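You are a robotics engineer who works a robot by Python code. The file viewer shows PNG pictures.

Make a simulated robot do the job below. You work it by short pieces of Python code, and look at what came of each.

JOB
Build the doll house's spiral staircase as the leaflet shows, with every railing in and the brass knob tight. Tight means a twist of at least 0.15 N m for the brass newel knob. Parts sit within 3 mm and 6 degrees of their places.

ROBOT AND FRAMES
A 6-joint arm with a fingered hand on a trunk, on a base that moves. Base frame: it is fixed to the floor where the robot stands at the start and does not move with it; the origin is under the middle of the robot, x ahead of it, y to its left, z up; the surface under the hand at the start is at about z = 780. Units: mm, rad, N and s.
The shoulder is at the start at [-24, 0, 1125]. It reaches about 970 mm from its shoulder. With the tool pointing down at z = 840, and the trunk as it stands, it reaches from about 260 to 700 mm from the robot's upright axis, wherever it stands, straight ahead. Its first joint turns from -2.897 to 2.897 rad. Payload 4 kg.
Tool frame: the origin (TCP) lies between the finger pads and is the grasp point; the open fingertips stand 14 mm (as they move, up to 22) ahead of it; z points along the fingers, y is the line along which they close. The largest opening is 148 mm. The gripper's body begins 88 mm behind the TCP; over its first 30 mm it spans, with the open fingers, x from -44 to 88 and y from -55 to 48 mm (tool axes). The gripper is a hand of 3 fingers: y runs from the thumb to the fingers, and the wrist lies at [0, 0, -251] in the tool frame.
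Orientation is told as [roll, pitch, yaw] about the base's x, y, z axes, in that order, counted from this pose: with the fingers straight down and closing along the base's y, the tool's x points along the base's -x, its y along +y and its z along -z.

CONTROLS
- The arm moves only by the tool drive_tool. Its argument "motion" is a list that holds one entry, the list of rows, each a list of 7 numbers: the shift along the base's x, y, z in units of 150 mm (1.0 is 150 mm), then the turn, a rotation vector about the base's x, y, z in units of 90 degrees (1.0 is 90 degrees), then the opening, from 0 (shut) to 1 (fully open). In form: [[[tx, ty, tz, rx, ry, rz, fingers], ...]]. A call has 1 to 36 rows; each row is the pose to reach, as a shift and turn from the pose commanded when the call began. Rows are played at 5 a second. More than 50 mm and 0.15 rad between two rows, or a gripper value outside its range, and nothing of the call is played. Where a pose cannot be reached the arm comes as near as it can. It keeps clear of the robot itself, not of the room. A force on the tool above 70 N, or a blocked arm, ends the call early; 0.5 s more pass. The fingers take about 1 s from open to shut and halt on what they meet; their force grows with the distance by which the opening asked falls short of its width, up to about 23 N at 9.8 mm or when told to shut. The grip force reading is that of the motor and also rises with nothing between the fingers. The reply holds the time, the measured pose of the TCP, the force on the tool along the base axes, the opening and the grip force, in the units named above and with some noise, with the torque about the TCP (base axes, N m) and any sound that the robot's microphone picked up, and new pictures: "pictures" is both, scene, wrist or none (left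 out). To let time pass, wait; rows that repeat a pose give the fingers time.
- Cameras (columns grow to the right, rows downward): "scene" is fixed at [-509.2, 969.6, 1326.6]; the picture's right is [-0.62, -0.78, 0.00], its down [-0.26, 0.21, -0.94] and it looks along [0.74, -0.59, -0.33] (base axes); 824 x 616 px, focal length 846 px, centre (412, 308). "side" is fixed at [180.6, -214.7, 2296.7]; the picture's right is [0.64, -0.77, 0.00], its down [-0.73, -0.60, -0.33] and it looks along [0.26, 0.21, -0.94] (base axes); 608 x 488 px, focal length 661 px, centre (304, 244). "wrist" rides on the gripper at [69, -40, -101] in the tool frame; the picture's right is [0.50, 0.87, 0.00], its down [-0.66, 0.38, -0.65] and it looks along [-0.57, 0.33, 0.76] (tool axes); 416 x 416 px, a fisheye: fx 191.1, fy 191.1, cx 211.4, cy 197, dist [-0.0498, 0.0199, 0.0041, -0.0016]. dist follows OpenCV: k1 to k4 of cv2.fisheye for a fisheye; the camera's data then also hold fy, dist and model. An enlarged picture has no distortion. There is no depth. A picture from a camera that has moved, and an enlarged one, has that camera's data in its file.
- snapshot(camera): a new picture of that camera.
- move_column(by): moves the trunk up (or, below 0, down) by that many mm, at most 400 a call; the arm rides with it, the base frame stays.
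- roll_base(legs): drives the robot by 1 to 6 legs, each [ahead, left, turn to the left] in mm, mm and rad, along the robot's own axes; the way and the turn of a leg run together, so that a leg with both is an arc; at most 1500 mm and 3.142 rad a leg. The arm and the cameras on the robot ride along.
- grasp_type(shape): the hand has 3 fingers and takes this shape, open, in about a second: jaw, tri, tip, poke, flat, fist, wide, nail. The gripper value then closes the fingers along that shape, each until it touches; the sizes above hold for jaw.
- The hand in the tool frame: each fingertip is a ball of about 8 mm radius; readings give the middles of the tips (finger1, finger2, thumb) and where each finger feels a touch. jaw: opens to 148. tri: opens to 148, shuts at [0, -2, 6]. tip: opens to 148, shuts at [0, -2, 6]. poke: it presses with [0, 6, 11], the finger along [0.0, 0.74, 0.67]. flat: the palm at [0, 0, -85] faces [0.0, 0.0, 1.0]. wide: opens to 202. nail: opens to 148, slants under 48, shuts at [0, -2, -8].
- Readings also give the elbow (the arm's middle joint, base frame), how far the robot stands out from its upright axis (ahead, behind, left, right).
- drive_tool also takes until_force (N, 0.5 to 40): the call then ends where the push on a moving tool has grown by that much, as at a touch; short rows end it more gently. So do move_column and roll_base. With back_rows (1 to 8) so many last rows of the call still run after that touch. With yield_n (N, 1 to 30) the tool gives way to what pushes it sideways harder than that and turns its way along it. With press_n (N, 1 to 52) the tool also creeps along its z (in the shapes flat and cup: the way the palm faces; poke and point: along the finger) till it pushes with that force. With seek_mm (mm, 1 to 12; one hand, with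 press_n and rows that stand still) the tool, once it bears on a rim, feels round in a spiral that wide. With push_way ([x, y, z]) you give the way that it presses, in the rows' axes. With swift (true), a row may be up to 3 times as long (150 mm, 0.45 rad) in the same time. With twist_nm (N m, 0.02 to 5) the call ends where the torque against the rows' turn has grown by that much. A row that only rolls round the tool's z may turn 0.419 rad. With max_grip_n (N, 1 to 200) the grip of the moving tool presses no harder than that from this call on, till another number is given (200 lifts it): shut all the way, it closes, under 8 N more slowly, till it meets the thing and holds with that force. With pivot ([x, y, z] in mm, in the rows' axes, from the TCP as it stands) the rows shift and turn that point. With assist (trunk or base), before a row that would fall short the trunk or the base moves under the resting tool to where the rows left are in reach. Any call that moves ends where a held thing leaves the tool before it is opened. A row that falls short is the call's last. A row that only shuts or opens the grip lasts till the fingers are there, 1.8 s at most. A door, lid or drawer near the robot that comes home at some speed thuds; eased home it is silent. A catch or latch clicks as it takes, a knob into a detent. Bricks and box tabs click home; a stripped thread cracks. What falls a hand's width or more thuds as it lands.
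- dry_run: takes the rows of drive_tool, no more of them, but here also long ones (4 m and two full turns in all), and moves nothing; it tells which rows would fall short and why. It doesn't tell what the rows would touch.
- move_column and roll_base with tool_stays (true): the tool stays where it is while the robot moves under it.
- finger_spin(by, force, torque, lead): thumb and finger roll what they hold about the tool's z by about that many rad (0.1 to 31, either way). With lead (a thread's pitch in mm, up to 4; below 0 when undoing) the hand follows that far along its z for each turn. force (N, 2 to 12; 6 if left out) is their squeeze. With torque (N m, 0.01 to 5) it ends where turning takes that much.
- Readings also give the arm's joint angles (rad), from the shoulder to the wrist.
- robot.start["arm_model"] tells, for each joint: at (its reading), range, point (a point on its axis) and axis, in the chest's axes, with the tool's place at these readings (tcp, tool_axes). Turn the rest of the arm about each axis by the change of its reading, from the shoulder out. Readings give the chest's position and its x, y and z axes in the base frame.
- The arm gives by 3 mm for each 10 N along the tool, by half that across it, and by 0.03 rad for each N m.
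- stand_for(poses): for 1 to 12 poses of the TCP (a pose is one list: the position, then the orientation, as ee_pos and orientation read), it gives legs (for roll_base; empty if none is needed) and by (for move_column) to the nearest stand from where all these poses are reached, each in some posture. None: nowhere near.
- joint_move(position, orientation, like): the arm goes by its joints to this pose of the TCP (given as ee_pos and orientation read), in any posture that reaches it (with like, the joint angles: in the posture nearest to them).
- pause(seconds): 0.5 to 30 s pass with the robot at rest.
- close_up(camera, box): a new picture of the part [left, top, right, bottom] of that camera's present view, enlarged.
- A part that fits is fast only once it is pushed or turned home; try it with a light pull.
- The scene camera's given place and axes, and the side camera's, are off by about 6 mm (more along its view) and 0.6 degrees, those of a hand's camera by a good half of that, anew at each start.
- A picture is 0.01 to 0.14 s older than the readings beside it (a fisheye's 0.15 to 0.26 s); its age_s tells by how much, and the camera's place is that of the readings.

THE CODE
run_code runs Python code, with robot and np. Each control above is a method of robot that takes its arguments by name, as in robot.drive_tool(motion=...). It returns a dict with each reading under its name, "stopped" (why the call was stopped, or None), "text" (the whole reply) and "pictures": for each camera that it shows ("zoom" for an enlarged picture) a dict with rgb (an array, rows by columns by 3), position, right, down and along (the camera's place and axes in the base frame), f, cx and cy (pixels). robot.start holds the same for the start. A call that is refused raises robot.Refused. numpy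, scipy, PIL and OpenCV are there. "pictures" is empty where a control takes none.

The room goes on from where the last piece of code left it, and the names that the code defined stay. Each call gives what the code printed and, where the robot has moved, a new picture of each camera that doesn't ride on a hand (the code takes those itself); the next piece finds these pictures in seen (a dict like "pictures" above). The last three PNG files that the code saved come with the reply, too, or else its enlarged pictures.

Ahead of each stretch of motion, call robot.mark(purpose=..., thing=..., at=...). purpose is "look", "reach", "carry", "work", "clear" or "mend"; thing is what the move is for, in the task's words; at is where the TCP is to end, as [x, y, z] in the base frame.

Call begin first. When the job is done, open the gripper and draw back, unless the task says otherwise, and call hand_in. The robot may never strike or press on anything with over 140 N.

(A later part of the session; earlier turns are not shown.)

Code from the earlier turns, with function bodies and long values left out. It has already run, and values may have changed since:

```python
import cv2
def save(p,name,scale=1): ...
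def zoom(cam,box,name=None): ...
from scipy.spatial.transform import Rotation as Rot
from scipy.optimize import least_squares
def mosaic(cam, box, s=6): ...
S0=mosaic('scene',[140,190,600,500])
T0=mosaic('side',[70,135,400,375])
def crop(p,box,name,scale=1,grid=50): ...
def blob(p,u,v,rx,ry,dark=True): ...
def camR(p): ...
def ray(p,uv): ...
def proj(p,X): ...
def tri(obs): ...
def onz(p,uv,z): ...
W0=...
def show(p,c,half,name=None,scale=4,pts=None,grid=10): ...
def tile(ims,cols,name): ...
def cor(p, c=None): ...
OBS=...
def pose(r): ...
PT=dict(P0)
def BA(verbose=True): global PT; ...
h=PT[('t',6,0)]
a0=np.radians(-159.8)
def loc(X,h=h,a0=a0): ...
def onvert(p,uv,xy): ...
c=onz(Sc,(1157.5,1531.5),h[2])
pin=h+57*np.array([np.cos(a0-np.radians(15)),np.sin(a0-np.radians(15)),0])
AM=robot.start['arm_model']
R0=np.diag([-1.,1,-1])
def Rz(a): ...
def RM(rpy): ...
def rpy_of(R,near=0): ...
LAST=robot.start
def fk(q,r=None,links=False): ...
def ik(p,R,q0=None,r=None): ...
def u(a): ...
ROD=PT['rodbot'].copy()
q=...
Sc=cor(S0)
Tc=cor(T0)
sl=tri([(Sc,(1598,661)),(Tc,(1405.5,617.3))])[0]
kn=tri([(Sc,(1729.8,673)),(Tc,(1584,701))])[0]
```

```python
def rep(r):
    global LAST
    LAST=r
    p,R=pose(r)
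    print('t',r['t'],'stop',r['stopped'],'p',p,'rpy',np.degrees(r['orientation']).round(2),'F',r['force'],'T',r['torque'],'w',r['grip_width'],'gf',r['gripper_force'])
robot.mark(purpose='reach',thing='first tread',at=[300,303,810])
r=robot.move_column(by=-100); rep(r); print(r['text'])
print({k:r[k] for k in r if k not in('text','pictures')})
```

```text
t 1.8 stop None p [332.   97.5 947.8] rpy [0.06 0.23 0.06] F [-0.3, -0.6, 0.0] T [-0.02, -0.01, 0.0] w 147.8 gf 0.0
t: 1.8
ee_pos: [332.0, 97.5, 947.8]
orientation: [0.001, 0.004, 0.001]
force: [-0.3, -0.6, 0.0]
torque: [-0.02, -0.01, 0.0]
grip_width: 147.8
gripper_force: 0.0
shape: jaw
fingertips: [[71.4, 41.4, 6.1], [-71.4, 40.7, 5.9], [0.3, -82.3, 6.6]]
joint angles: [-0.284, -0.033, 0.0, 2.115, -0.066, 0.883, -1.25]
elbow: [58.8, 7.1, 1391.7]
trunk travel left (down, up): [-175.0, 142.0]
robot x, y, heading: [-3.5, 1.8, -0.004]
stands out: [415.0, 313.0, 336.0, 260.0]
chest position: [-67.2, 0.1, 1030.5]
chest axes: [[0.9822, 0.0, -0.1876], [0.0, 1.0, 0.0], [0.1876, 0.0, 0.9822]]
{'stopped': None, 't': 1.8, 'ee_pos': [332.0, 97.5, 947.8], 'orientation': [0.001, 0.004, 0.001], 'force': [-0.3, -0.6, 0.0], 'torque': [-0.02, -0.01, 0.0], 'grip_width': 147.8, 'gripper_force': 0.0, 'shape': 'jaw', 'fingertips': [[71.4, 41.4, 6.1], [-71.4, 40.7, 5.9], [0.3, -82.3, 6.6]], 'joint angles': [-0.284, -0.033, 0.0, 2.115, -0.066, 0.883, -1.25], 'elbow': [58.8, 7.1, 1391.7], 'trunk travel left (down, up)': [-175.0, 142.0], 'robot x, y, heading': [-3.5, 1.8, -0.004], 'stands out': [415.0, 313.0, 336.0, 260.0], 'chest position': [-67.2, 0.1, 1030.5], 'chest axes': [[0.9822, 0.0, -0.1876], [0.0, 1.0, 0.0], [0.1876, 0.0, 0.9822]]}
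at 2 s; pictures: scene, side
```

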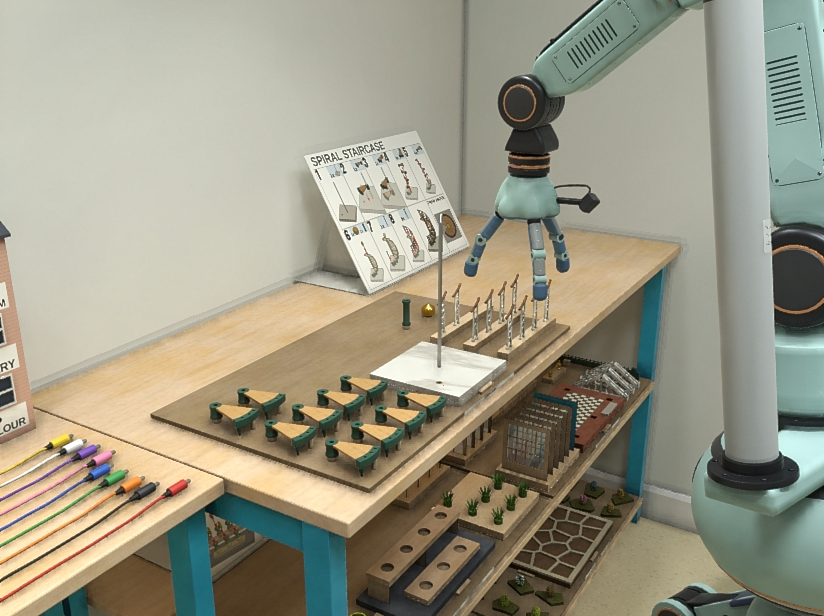

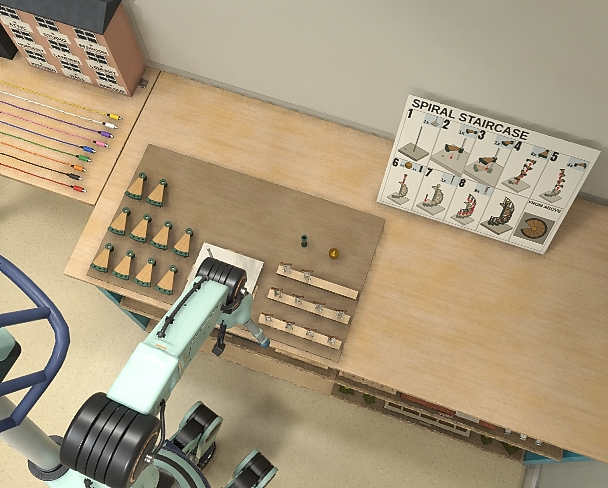

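```python
VIEW=[0]
def wsnap():
    r=robot.snapshot(camera='wrist'); p=r['pictures']['wrist']; p['cam']='wrist'; return r,p
rs=[wsnap() for _ in range(4)]
print(rs[0][0].keys())
np.set_printoptions(precision=4)
for r,p in rs: print(r.get('t'),r.get('ee_pos'),r.get('orientation'),p['position'],p['along'])
np.set_printoptions(precision=2)
def czoom(cam,X,half_px,full=None):
    full=full or robot.start['pictures'][cam]
    q=dict(full);q['cam']=cam
    c=proj(cor(q),X); H,W=full['rgb'].shape[:2]
    hx=half_px;hy=half_px*H/W
    c=np.clip(c,[hx,hy],[W-hx,H-hy])
    z=zoom(cam,[c[0]-hx,c[1]-hy,c[0]+hx,c[1]+hy]); z['cam']=cam
    return z
def rect(q,C,half,res=0.1,ax=None):
    n=int(round(2*half/res)); g=(np.arange(n)+.5)*res-half
    e1,e2=(np.array([1.,0,0]),np.array([0,-1.,0])) if ax is None else ax
    G=np.asarray(C)+g[None,:,None]*e1+g[:,None,None]*e2
    uv=(proj(q,G)-.5).astype(np.float32)
    return cv2.remap(q['rgb'],uv[...,0],uv[...,1],cv2.INTER_CUBIC),G
def hole(p,X,rad,search=3,ax=None,res=0.1,q=None):
    # centre of a dark round hole of radius rad near X in the plane through X; returns pixel, 3D point, score
    q=q or cor(p); half=rad+1.2+search
    uv=proj(q,X);H,W=p['rgb'].shape[:2]
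    if not(5<uv[0]<W-5 and 5<uv[1]<H-5): return None
    im,G=rect(q,X,half,res,ax); g=im.astype(np.float32)
    # darkness against the green top (also counts pale things seen in the hole)
    m=int(round((rad+1.2)/res)); yy,xx=np.mgrid[-m:m+1,-m:m+1]*res; rr=np.hypot(xx,yy)
    t=np.clip((rr-rad)/0.3+.5,0,1).astype(np.float32)
    f=np.ascontiguousarray(g[...,1]-np.clip(g[...,0]-0.8*g[...,1],0,None)*4)
    s=cv2.matchTemplate(f,t,cv2.TM_CCOEFF_NORMED)
    j,i=np.unravel_index(np.argmax(s),s.shape)
    if i in(0,s.shape[1]-1) or j in (0,s.shape[0]-1): return None
    dx=.5*(s[j,i-1]-s[j,i+1])/(s[j,i-1]-2*s[j,i]+s[j,i+1]);dy=.5*(s[j-1,i]-s[j+1,i])/(s[j-1,i]-2*s[j,i]+s[j+1,i])
    P=G[j+m,i+m]+dx*(G[0,1]-G[0,0])+dy*(G[1,0]-G[0,0])
    return proj(q,P),P,s[j,i]
full=rs[-1][1]
save(full,'a.png',2)
Z1=[czoom('wrist',X,35,full) for X in [PT['bush'],PT['rodbot'],PT[('t',5,0)],PT[('t',9,0)],PT['rodtop'],np.array([587,121,841.])]]
tile([show(z,(208,208),208,None,1.5,[proj(cor(z),X) for X in PT.values()],20) for z in Z1],3,'b.png')
```

```text
dict_keys(['stopped', 'text', 'taken', 'pictures'])
None None None [ 263.7   58.  1049.6] [ 0.5628  0.3276 -0.7589]
None None None [ 263.7   58.  1049.6] [ 0.5628  0.3276 -0.7589]
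None None None [ 263.7   58.  1049.6] [ 0.5628  0.3276 -0.7589]
None None None [ 263.7   58.  1049.6] [ 0.5628  0.3276 -0.7589]
at 2 s; pictures: a.png, b.png
```

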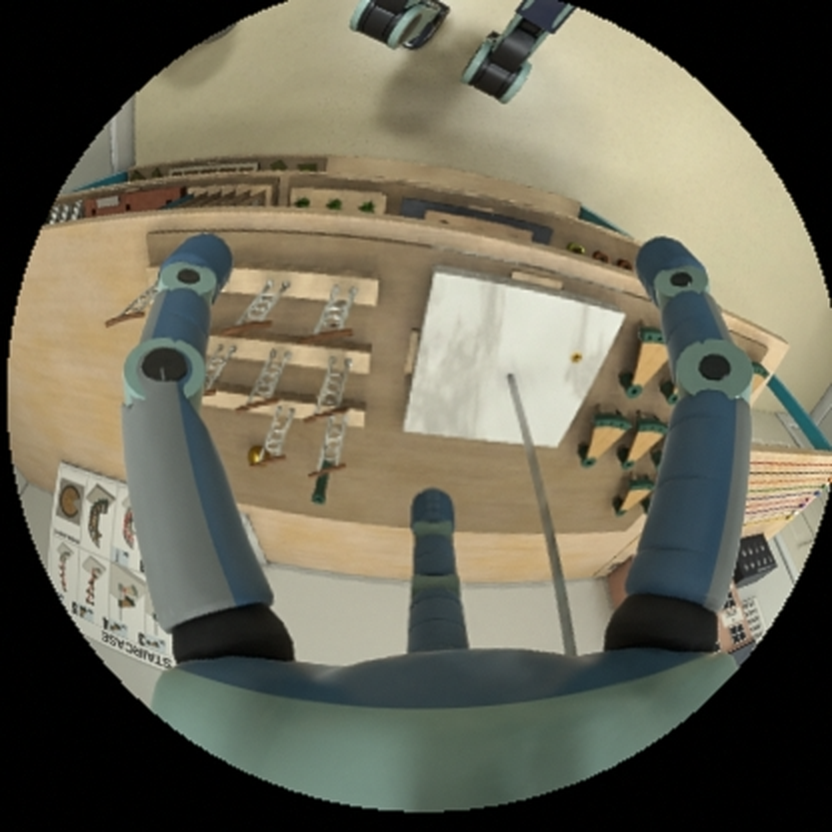

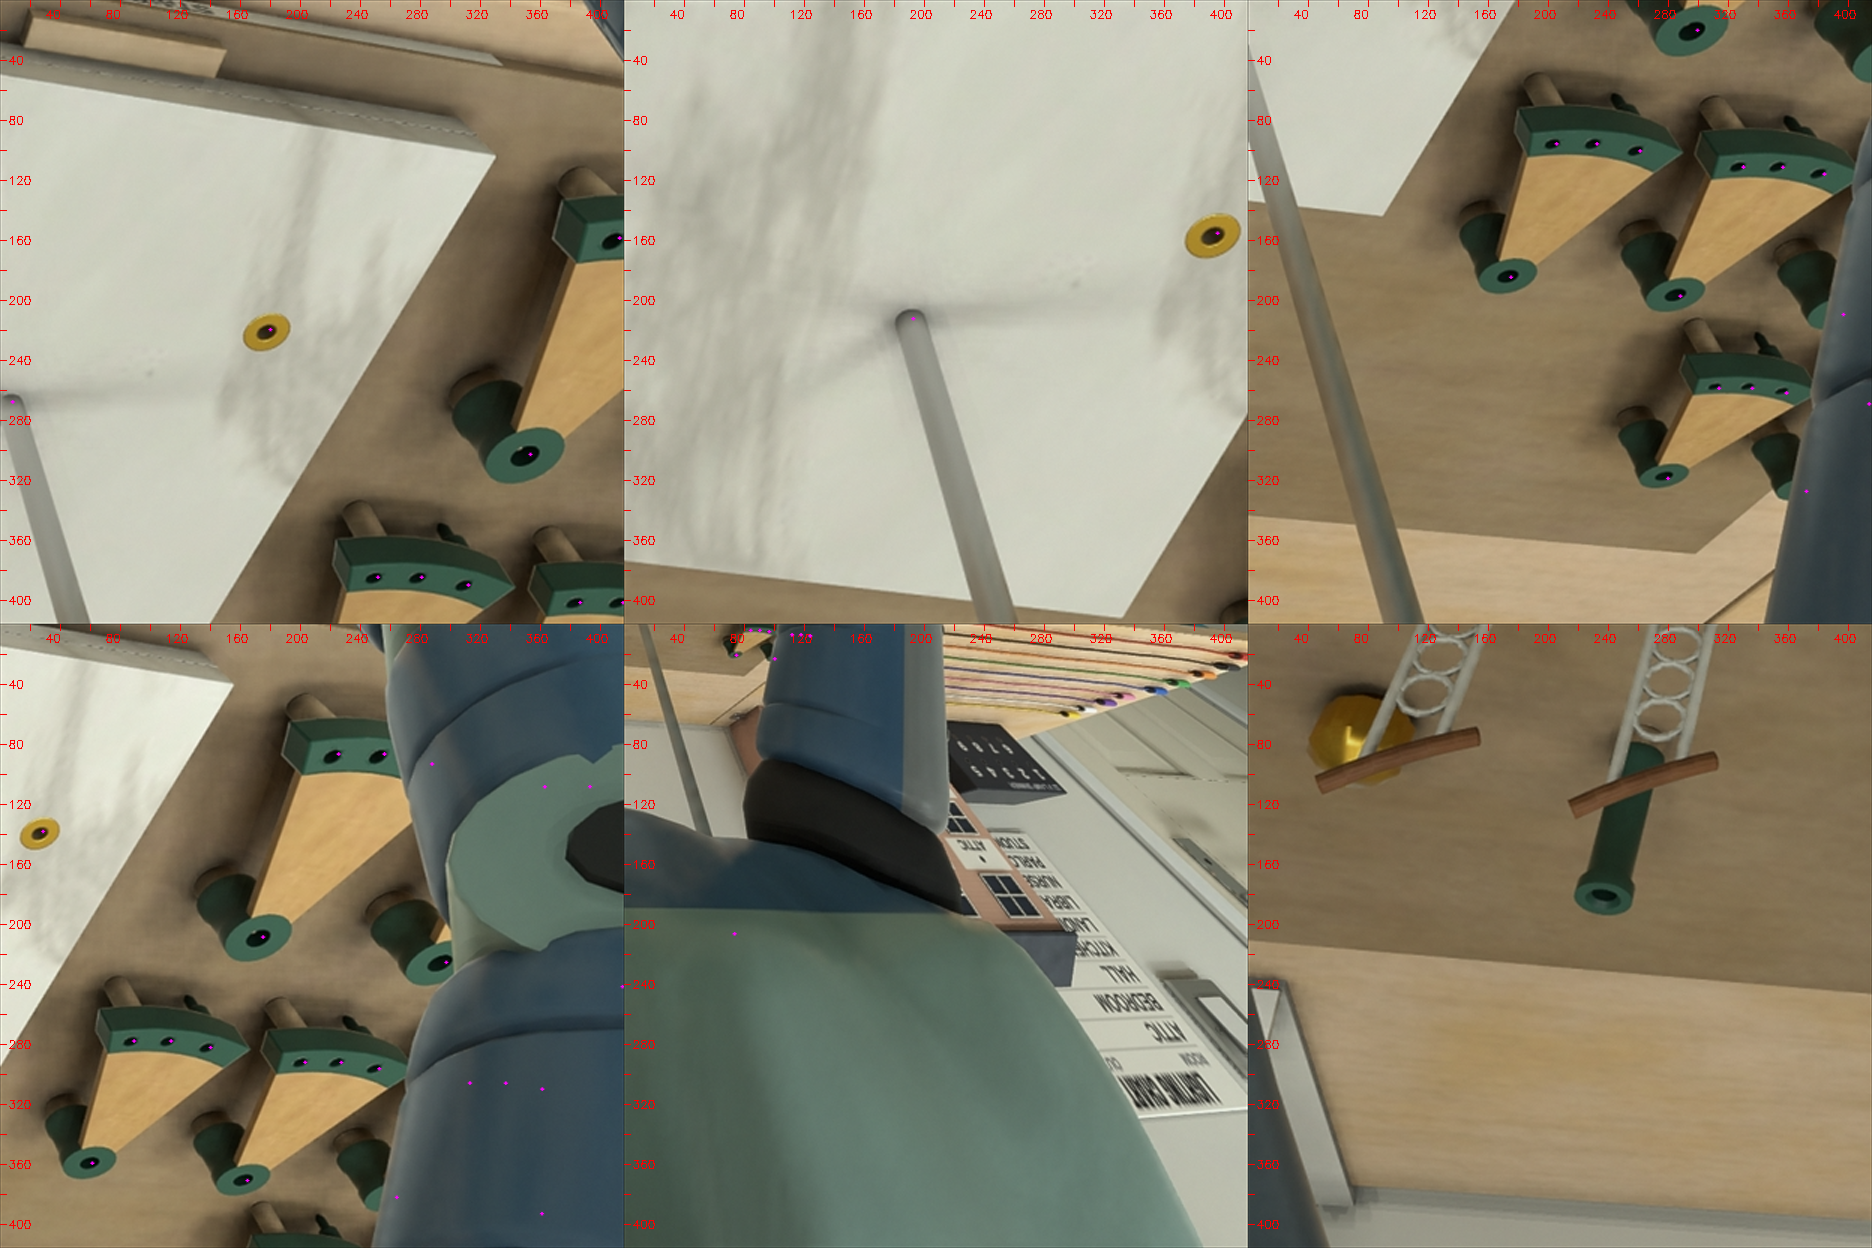

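```python
GONE=set()
def addview(Z,keys=None,thr=0.8,sig=0.6):
    VIEW[0]+=1; n=0
    for z in Z: z['view']=VIEW[0]
    for key in (keys or [k for k in PT if (k[0]=='t' and k[1] not in GONE) or k=='bush']):
        best=None
        for z in Z:
            uv=proj(cor(z),PT[key])
            if np.dot(PT[key]-z['position'],z['along'])<=0: continue
            m=min(uv.min(),(416-uv).min())
            if m>20 and (best is None or m>best[0]): best=(m,z)
        if best is None: continue
        z=best[1]
        if key=='bush':
            q=cor(z);im,G=rect(q,PT[key],9);f=im[...,0].astype(float)-im[...,2]
            m=(f>60).astype(np.uint8)
            if m.sum()<4000: continue
            hull=cv2.convexHull(np.argwhere(m)[:,::-1].astype(np.int32));M=cv2.moments(hull)
            if abs(M['m00']*0.01-np.pi*25)>10: print('bush area',M['m00']*.01);continue
            P=G[0,0]+M['m10']/M['m00']*(G[0,1]-G[0,0])+M['m01']/M['m00']*(G[1,0]-G[0,0])
            OBS.append((z,proj(q,P),key,sig));n+=1;continue
        h=hole(z,PT[key],3.1 if key[2]==0 else 1.7,2.5)
        if h is not None and h[2]>thr:
            dist=np.linalg.norm(PT[key]-z['position'])
            OBS.append((z,h[0],key,max(sig,0.1*z['f']/dist)));n+=1
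    print('added',n)
addview(Z1[:4])
OBS.append((Z1[1],np.array([191.3,212.8]),'rodbot',1.0))
BA()
# ---- motion helpers
CMD={'p':np.array(LAST['ee_pos'],float),'e':np.degrees(LAST['orientation']),'g':1.0}
CMD['p']=np.array([331.3,97.5,946.7]);CMD['e']=np.zeros(3)
def plan(wps,smooth=0.5,v=200,w=36):
    # wps: (p, rpy deg, grip, [speed mm/s]) ; time-filtered polyline
    S=[np.r_[CMD['p'],CMD['e'],CMD['g']]];T=[0]
    for wp in wps:
        s=np.r_[wp[0],wp[1] if wp[1] is not None else S[-1][3:6],wp[2] if wp[2] is not None else S[-1][6]]
        vv=wp[3] if len(wp)>3 else v
        ang=np.linalg.norm(s[3:6]-S[-1][3:6])
        T.append(T[-1]+max(np.linalg.norm(s[:3]-S[-1][:3])/vv,ang/w,abs(s[6]-S[-1][6])/0.9,0.05));S.append(s)
    S=np.array(S);T=np.array(T)
    n=int(np.ceil((T[-1]+smooth)/0.2-1e-6));T=T*(n*0.2-smooth)/T[-1]
    out=[]
    for i in range(1,n+1):
        tt=i*0.2-np.linspace(0,smooth,21)
        out.append([np.interp(tt,T,S[:,j]).mean() for j in range(7)])
    return np.array(out)
def torows(P):
    Rc=RM(CMD['e']);rows=[];prev=np.zeros(3)
    for s in P:
        rv=Rot.from_matrix(RM(s[3:6])@Rc.T).as_rotvec();a=np.linalg.norm(rv)
        if a>1e-6:
            alt=rv*(1-2*np.pi/a)
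            if np.linalg.norm(alt-prev)<np.linalg.norm(rv-prev): rv=alt
        prev=rv
        rows.append([*((s[:3]-CMD['p'])/150).tolist(),*(rv/(np.pi/2)).tolist(),float(np.clip(s[6],0,1))])
    return rows
def play(P,**kw):
    for i in range(0,len(P),36):
        Q=P[i:i+36]
        r=robot.drive_tool(motion=[torows(Q)],**kw); rep(r)
        if r['stopped']:
            p,R=pose(r);CMD['p']=p;CMD['e']=rpy_of(R,Q[-1][5]);CMD['g']=Q[-1][6];print(r['text'][:400]);return r
        CMD['p']=Q[-1][:3].copy();CMD['e']=Q[-1][3:6].copy();CMD['g']=Q[-1][6]
    p,R=pose(r);print('  err',p-CMD['p'],rpy_of(R,CMD['e'][2])-CMD['e'],'q',r['joint angles'])
    return r
def go(wps,smooth=0.5,v=200,w=36,**kw): return play(plan(wps,smooth,v,w),**kw)
def dry(wps,smooth=0.5,v=200,w=36):
    P=plan(wps,smooth,v,w); r=robot.dry_run(motion=[torows(P[:36])]); print(len(P),r['text']); return P
G9=PT[('t',9,0)]+44.5*u(200.2)
wps=[((290,150,940),(3,0,-18),0.6),(G9+[0,0,75]+8*u(200.2),(10,0,-69.8),0.33),(G9+[0,0,45],None,None,100)]
P=dry(wps);print(P)
```

```text
added 15
scene None 43 0.05 0.22
side None 36 0.18 0.49
wrist 0 10 0.28 0.62
wrist 0 17 0.17 0.42
wrist 0 1 0.1 0.14
wrist 0 2 0.39 0.47
wrist 1 5 0.29 0.51
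wrist 1 9 0.2 0.41
wrist 1 1 0.37 0.5
wrist 1 1 0.39 0.48
fix scene [-0.82 -0.05]
fix scene [7.65 1.28]
fix scene [-1.33  3.57]
fix side [ 1.89 -4.1 ]
{'scene': array([ 1.5 ,  3.63, -4.92, -0.32, -0.33, -0.03]), 'side': array([ 1.17,  0.41,  1.8 , -0.05, -0.1 ,  0.07]), 'wrist': array([-1.6 , -1.99,  7.06,  0.16, -0.37,  0.11])} 19.488997489493443
rodtop [ 391.87  210.55 1044.51] [1.28 1.3  0.79]
rodbot [392.02 210.47 805.6 ] [1.31 1.29 1.22]
bush [348.25 246.94 805.62] [1.3  1.33 1.21]
('t', 9, 0) [341.59 318.9  812.5 ] [1.36 1.46 1.17]
views [[ 0.01  0.13  0.23  0.01 -0.07 -0.  ]
 [-0.02 -0.14 -0.21  0.    0.05  0.01]]
14 every row is in reach
fingertips at the last pose, as now bent (base frame): [[315.0, 384.0, 859.0], [364.0, 251.0, 859.0], [225.0, 276.0, 838.0]]
[[327.85 101.88 946.14   0.25   0.    -1.5    0.97]
 [318.28 114.05 944.59   0.95   0.    -5.67   0.87]
 [303.92 133.27 941.93   2.03   0.   -12.26   0.73]
 [294.05 153.73 937.6    3.12   0.   -19.28   0.62]
 [290.43 174.21 931.56   4.12   0.   -26.32   0.56]
 [290.69 194.7  924.44   5.08   0.   -33.36   0.52]
 [291.   215.19 917.3    6.03   0.   -40.4    0.48]
 [291.32 235.68 910.17   6.98   0.   -47.44   0.45]
 [291.64 256.17 903.03   7.93   0.   -54.48   0.41]
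 [291.97 276.6  895.86   8.88   0.   -61.49   0.37]
 [293.36 292.55 885.83   9.6    0.   -66.83   0.35]
 [296.17 301.26 872.4    9.96   0.   -69.48   0.33]
 [298.81 303.16 861.59  10.     0.   -69.8    0.33]
 [299.83 303.54 857.5   10.     0.   -69.8    0.33]]
at 2 s; pictures: scene, side
```

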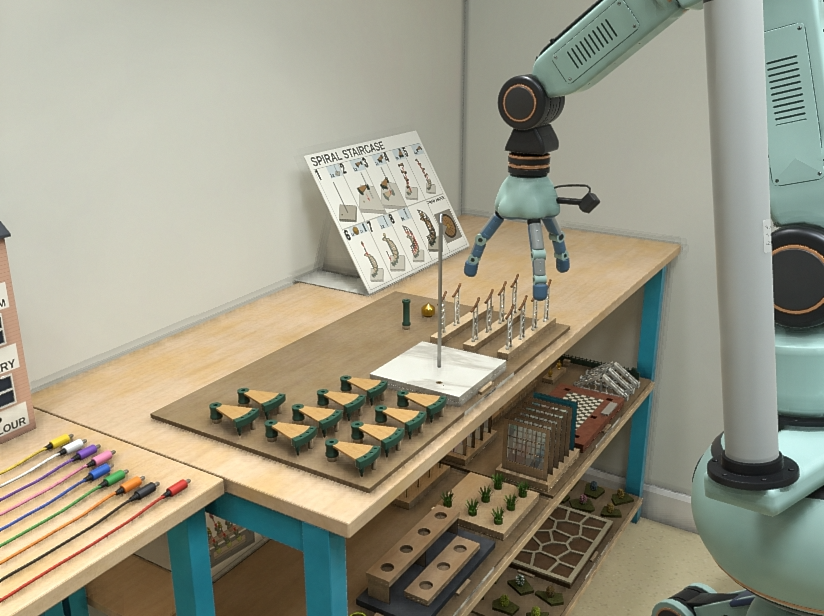

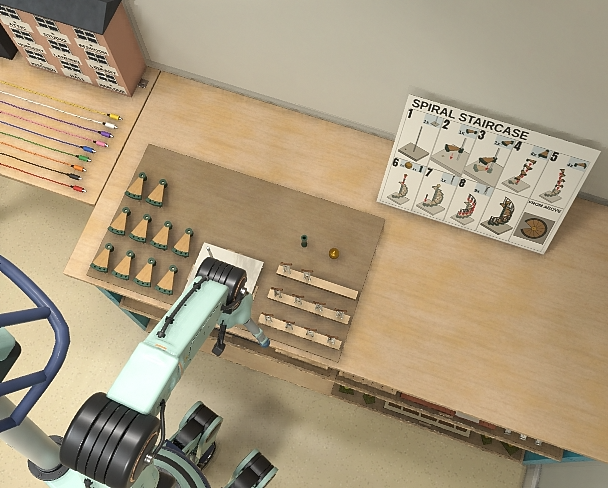

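```python
robot.mark(purpose='reach',thing='first tread',at=[float(v) for v in G9])
r=play(P); print(r['fingertips'],r['chest position'])
_,full=wsnap(); save(full,'a.png',2)
Z2=[czoom('wrist',X,35,full) for X in [PT[('t',9,2)],PT[('t',9,0)],PT['bush'],PT[('t',8,2)],PT[('t',7,2)],PT['rodbot']]]
tile([show(z,(208,208),208,None,1.5,[proj(cor(z),X) for X in PT.values()],20) for z in Z2],3,'b.png')
p,R=pose(r);tips=[p+R@np.array(t) for t in r['fingertips']]
s=czoom('scene',p+[0,0,-10],69); show(s,(412,308),(412,308),'c.png',1.6,[proj(cor(s),t) for t in tips],20)
```

```text
t 5.1 stop None p [300.4 302.5 856.6] rpy [  9.85   0.11 -69.44] F [0.7, -0.1, -0.3] T [0.01, -0.01, 0.0] w 49.4 gf 0.0
  err [ 0.57 -1.04 -0.9 ] [-0.15  0.11  0.36] q [-0.799, 0.253, 0.0, 2.11, -0.415, 0.522, 0.771]
[[28.0, 16.4, 6.3], [-28.2, 15.4, 6.2], [0.5, -32.1, 6.2]] [-67.6, 0.1, 1030.4]
at 5 s; pictures: scene, side, a.png, b.png, c.png
```

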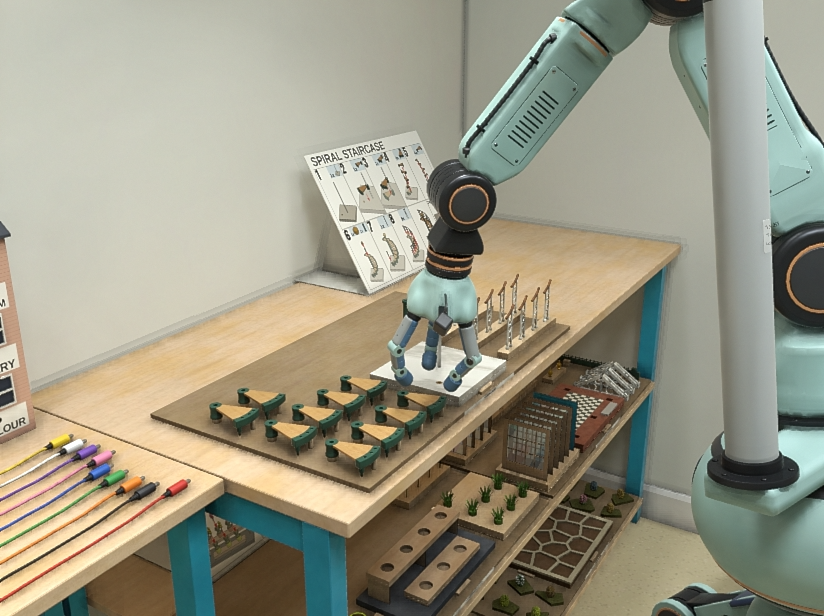

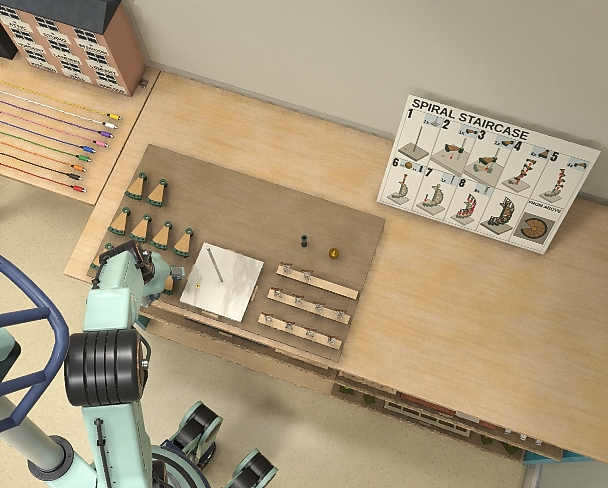

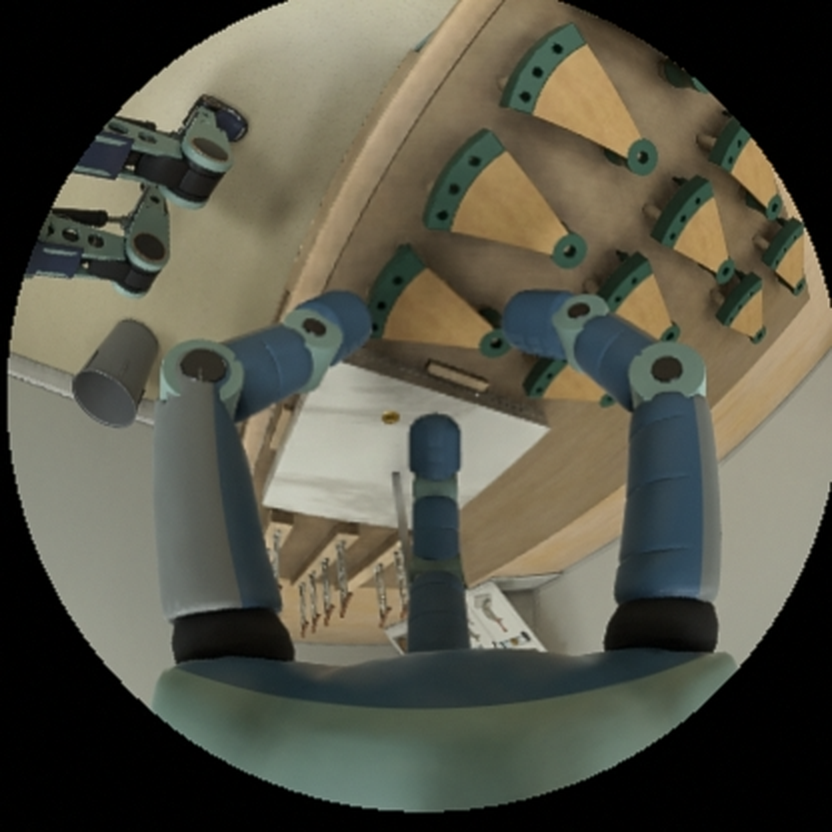

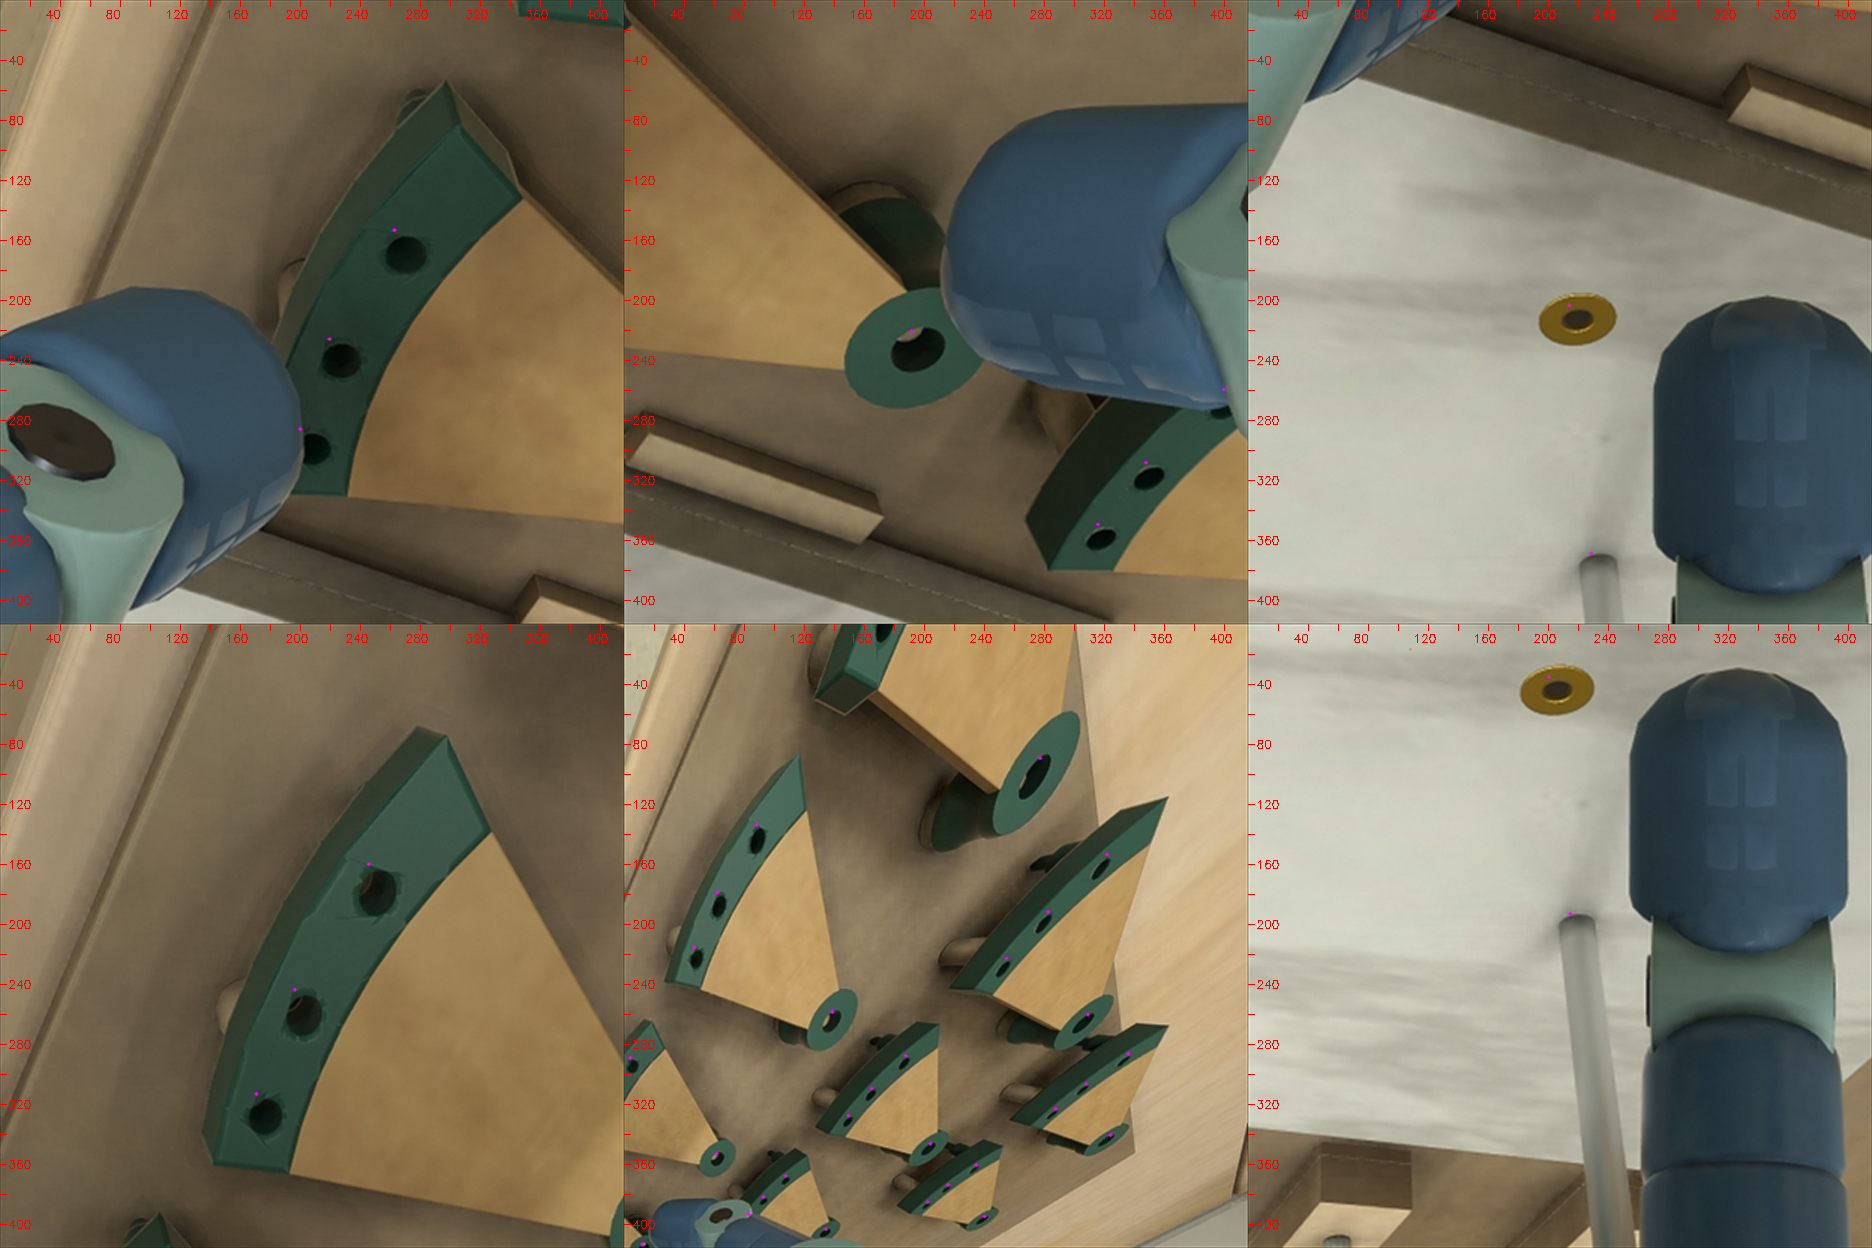

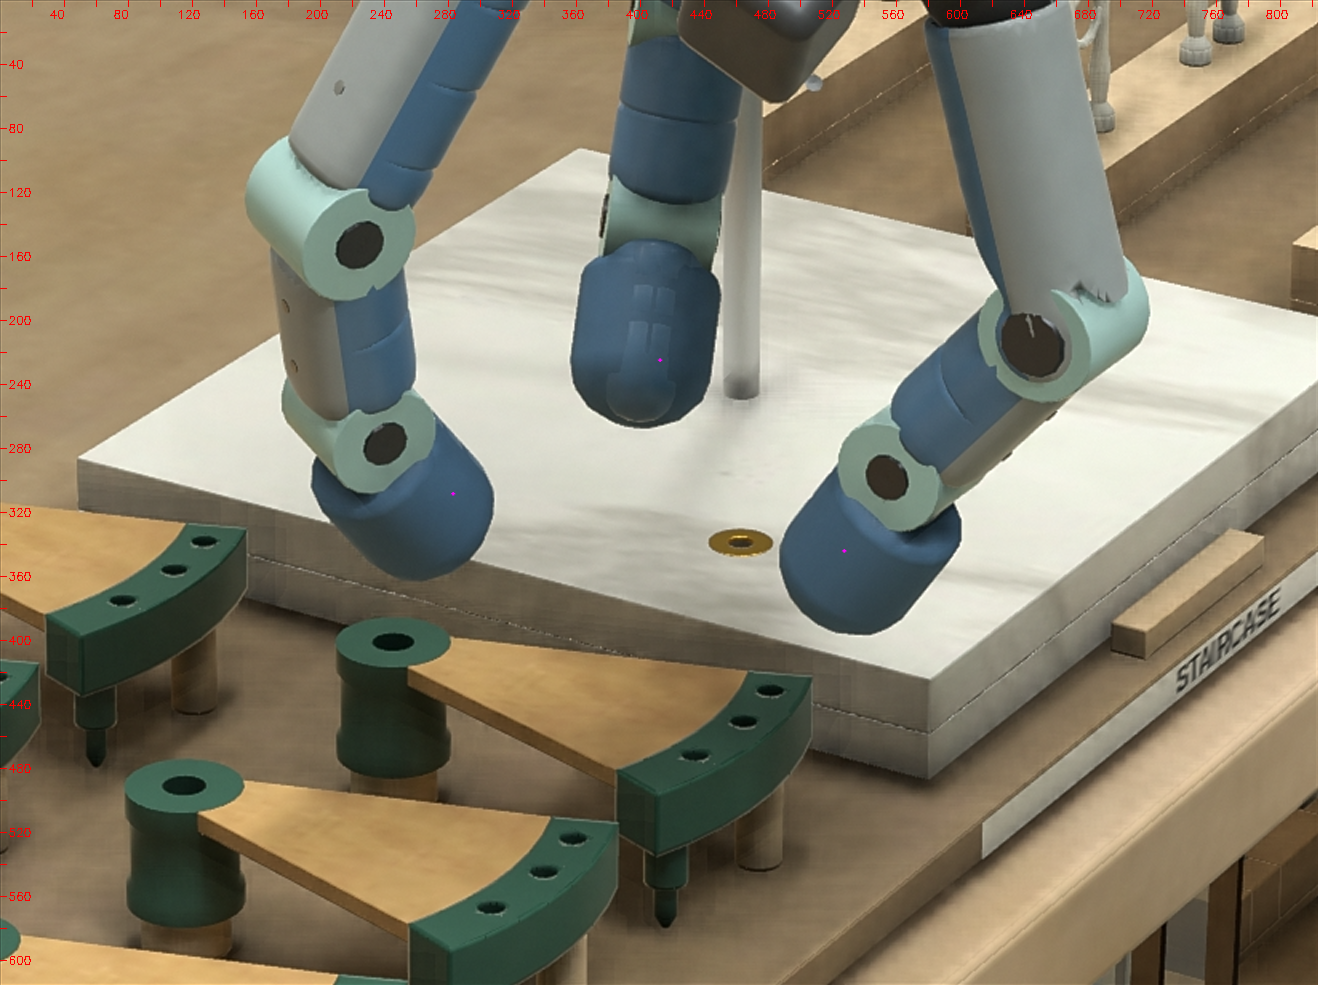

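```python
FIX=[]
def addview2(Z,search=4,**kw):
    global hole
    h0=hole
    hole=lambda z,X,rad,s: h0(z,X,rad,search)
    try: addview(Z,**kw)
    finally: hole=h0
addview2(Z2[:5],keys=[('t',9,0),('t',9,1),('t',9,2),('t',8,1),('t',8,2),('t',8,3),('t',7,0),('t',7,1),('t',7,2),('t',7,3),('t',5,2),('t',5,3),('t',3,0),('t',3,1),('t',3,2),('t',3,3),('t',1,0),('t',2,0),'bush'],thr=0.7)
OBS.append((Z2[2],np.array([219.8,212.3]),'bush',0.8))
OBS.append((Z2[5],np.array([219.3,198.5]),'rodbot',1.0))
BA()
t1=czoom('side',(PT['rodtop']+PT['rodbot'])/2+[-15,15,0],50.6)
tile([show(t1,proj(cor(t1),PT[k]),40,None,6,[proj(cor(t1),PT[k])]) for k in ['rodtop','rodbot','bush']],3,'a.png')
ZF=[czoom('wrist',t,35,full) for t in tips]
def circ(q,X,r,n=40):
    d=X-q['position'];d/=np.linalg.norm(d);a=np.cross(d,[0.3,0.2,1]);a/=np.linalg.norm(a);b=np.cross(d,a)
    t=np.linspace(0,2*np.pi,n)[:,None]
    return proj(q,X+r*(np.cos(t)*a+np.sin(t)*b))
tile([show(z,(208,208),208,None,1.5,np.r_[circ(cor(z),t,8),[proj(cor(z),t)]],20) for z,t in zip(ZF,tips)],3,'b.png')
show(s,(412,308),(412,308),'c.png',1.6,np.concatenate([circ(cor(s),t,8) for t in tips]),20);
```

```text
added 19
scene None 43 0.07 0.26
side None 36 0.19 0.46
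wrist 0 10 0.28 0.62
wrist 0 17 0.17 0.41
wrist 0 1 0.1 0.13
wrist 0 2 0.42 0.49
wrist 1 5 0.3 0.53
wrist 1 9 0.22 0.49
wrist 1 1 0.35 0.47
wrist 1 1 0.32 0.4
wrist 2 3 0.14 0.22
wrist 2 2 0.25 0.38
wrist 2 3 0.08 0.13
wrist 2 10 0.13 0.23
wrist 2 2 0.22 0.37
wrist None 1 0.23 0.33
{'scene': array([ 1.47, -1.3 , -5.79, -0.33, -0.28, -0.  ]), 'side': array([ 0.86,  1.41, -3.16,  0.  , -0.04,  0.13]), 'wrist': array([-2.77,  0.5 ,  2.94,  0.16, -0.39,  0.13])} 19.335481491601566
rodtop [ 391.97  209.04 1049.22] [0.45 0.48 2.53]
rodbot [392.13 208.98 810.22] [0.47 0.45 2.59]
bush [348.41 245.52 810.26] [0.54 0.47 2.59]
('t', 9, 0) [341.84 317.49 817.17] [0.61 0.47 2.58]
views [[ 0.03  0.14  0.23 -0.   -0.09  0.02]
 [-0.03 -0.12 -0.21 -0.    0.03  0.02]
 [-0.01 -0.07  0.01  0.03  0.03 -0.03]]
at 5 s; pictures: a.png, b.png, c.png
```

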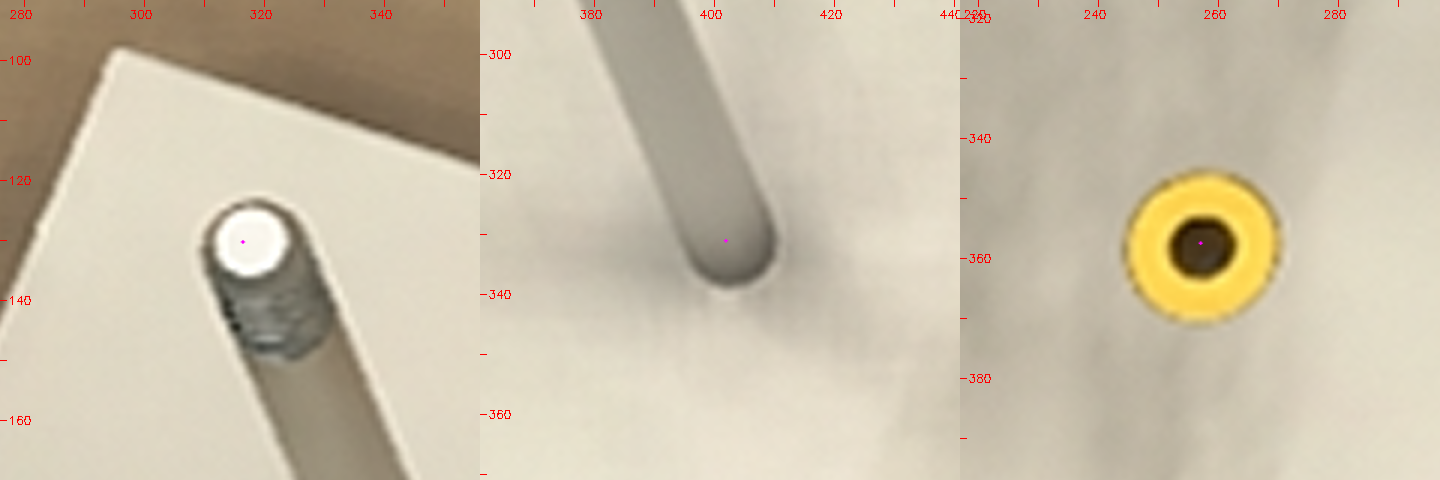

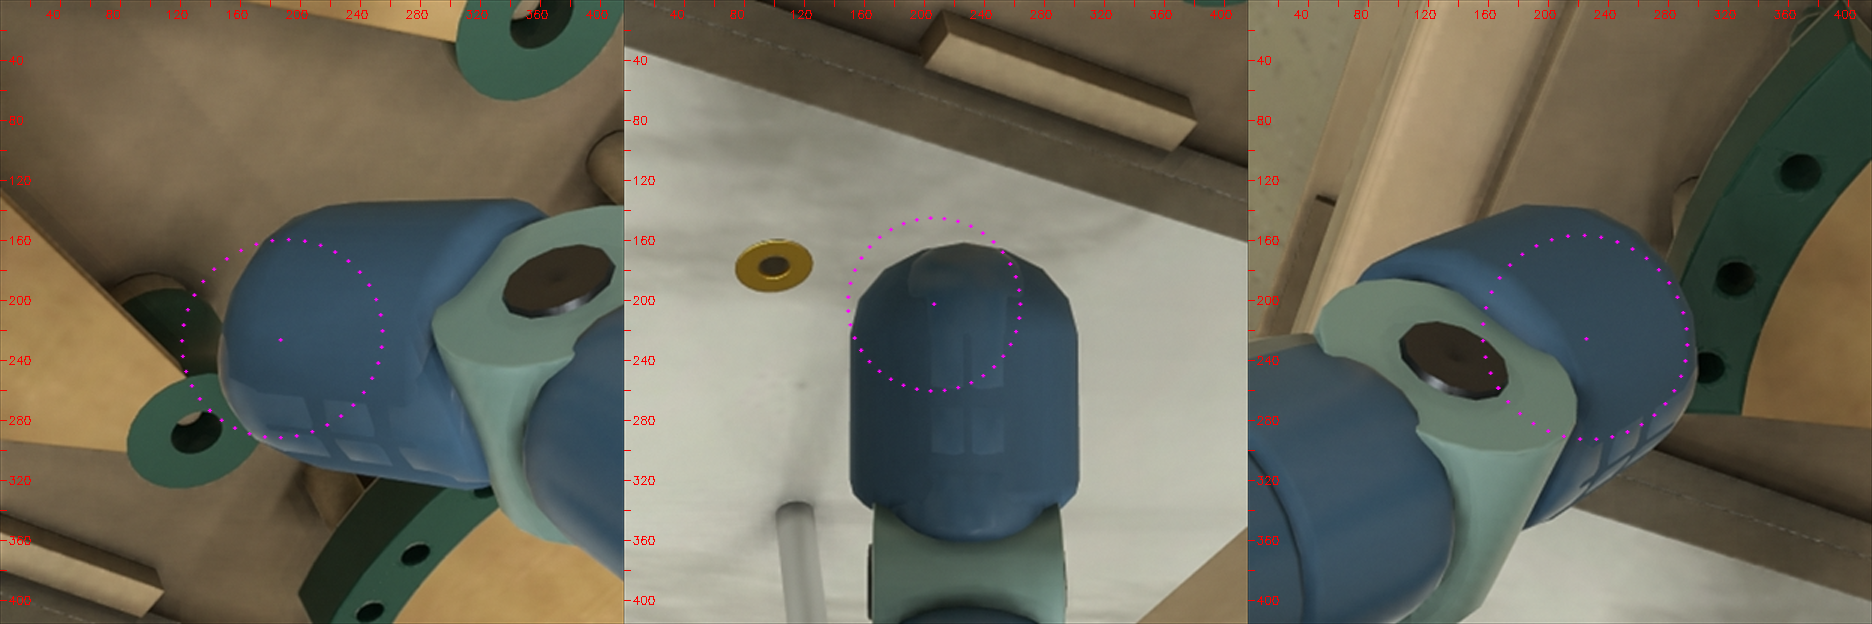

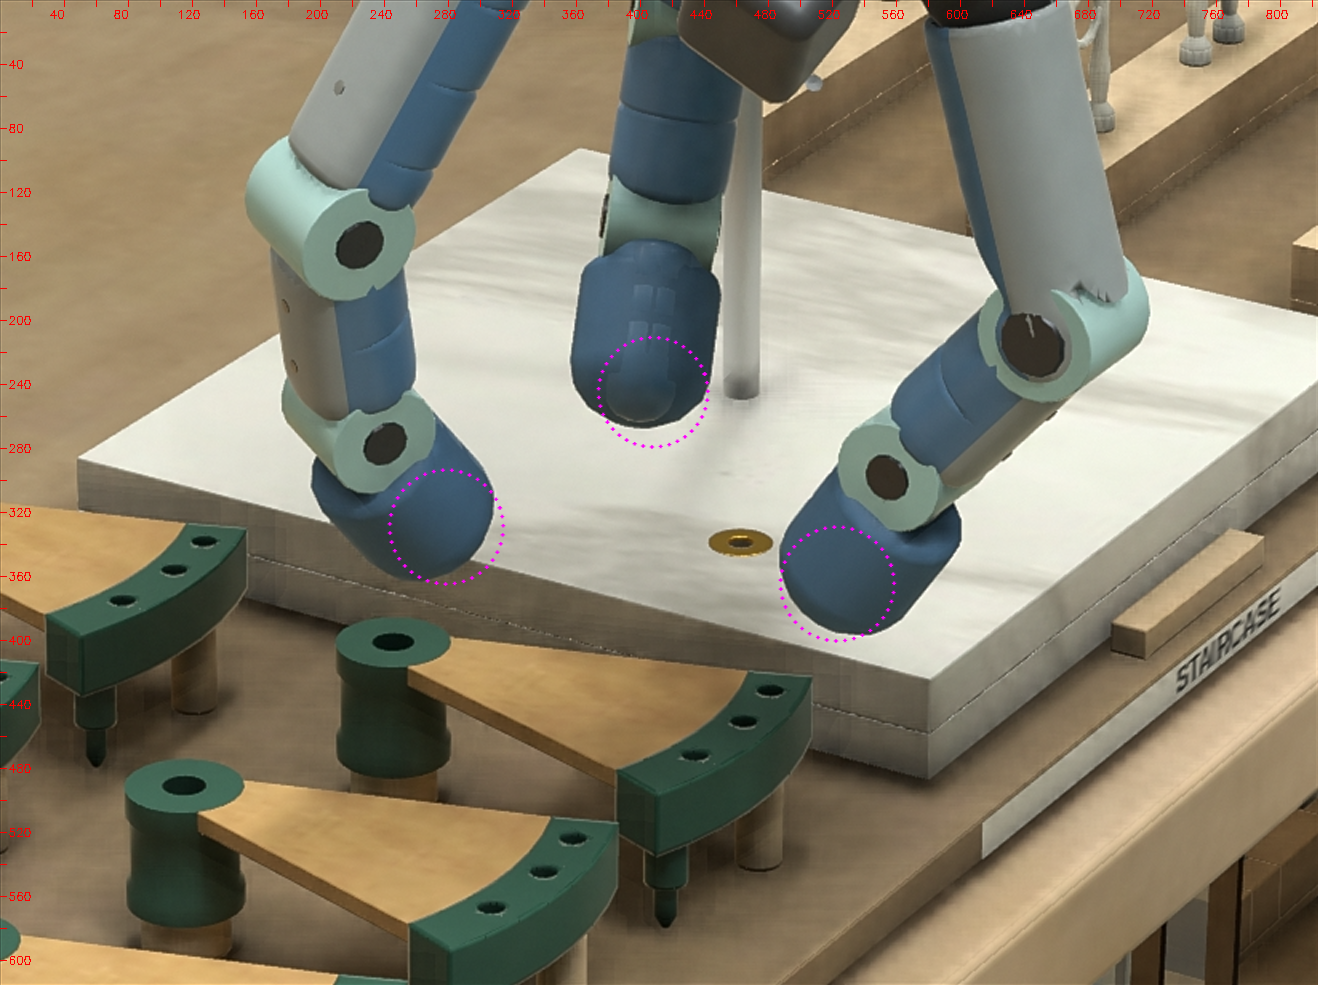

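```python
OBS.append((t1,np.array([317.8,130.2]),'rodtop',0.7));OBS.append((t1,np.array([257.3,358.2]),'bush',0.7));OBS.append((t1,np.array([402.6,331.2]),'rodbot',1.0))
for o in OBS:
    if o[0] is Z2[5]: Z2[5]['view']=2
def bluemask(p):
    g=cv2.GaussianBlur(p['rgb'].astype(np.float32),(0,0),0.7)
    return ((g[...,2]-g[...,0]>14)&(g[...,2]-g[...,1]>4)).astype(np.uint8)
def tangents(p,seed,angs,rad):
    m=bluemask(p);yy,xx=np.mgrid[:m.shape[0],:m.shape[1]]
    m=m*(np.hypot(xx-seed[0],yy-seed[1])<rad).astype(np.uint8)
    m=cv2.morphologyEx(m,cv2.MORPH_OPEN,np.ones((3,3)))
    n,lab=cv2.connectedComponents(m);pts=np.argwhere(lab==lab[int(seed[1]),int(seed[0])])[:,::-1]+.5
    out=[]
    for a in angs:
        d=np.array([np.cos(np.radians(a)),np.sin(np.radians(a))]);q=pts[np.argmax(pts@d)]+.4*d
        out.append((q,d))
    return out
TG=[(ZF[0],0,tangents(ZF[0],(200,210),range(105,265,10),130)),(ZF[1],1,tangents(ZF[1],(225,230),range(185,360,10),120)),(ZF[2],2,tangents(ZF[2],(240,200),range(-105,45,10),130)),
    (s,0,tangents(s,(265,325),range(-20,135,10),70)),(s,1,tangents(s,(405,225),range(15,180,10),70)),(s,2,tangents(s,(535,360),range(45,200,10),70))]
tile([show(p,np.mean([t[0] for t in T],0),120,None,2.5,[t[0] for t in T],20) for p,i,T in TG],3,'a.png')
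def camintool(r,p):
    pp,R=pose(r);return R.T@(p['position']-pp), camR(p)@R
np.set_printoptions(precision=4)
print(camintool(robot.start,W0[0]));print(camintool(r,full))
np.set_printoptions(precision=2)
```

```text
(array([  69.0027,  -39.7   , -102.631 ]), array([[ 0.5001,  0.866 , -0.0011],
       [-0.6551,  0.3775, -0.6546],
       [-0.5664,  0.3281,  0.756 ]]))
(array([  68.7643,  -38.6216, -102.2821]), array([[ 0.4975,  0.8674, -0.0025],
       [-0.6579,  0.3754, -0.6529],
       [-0.5654,  0.3265,  0.7574]]))
at 5 s; pictures: a.png
```

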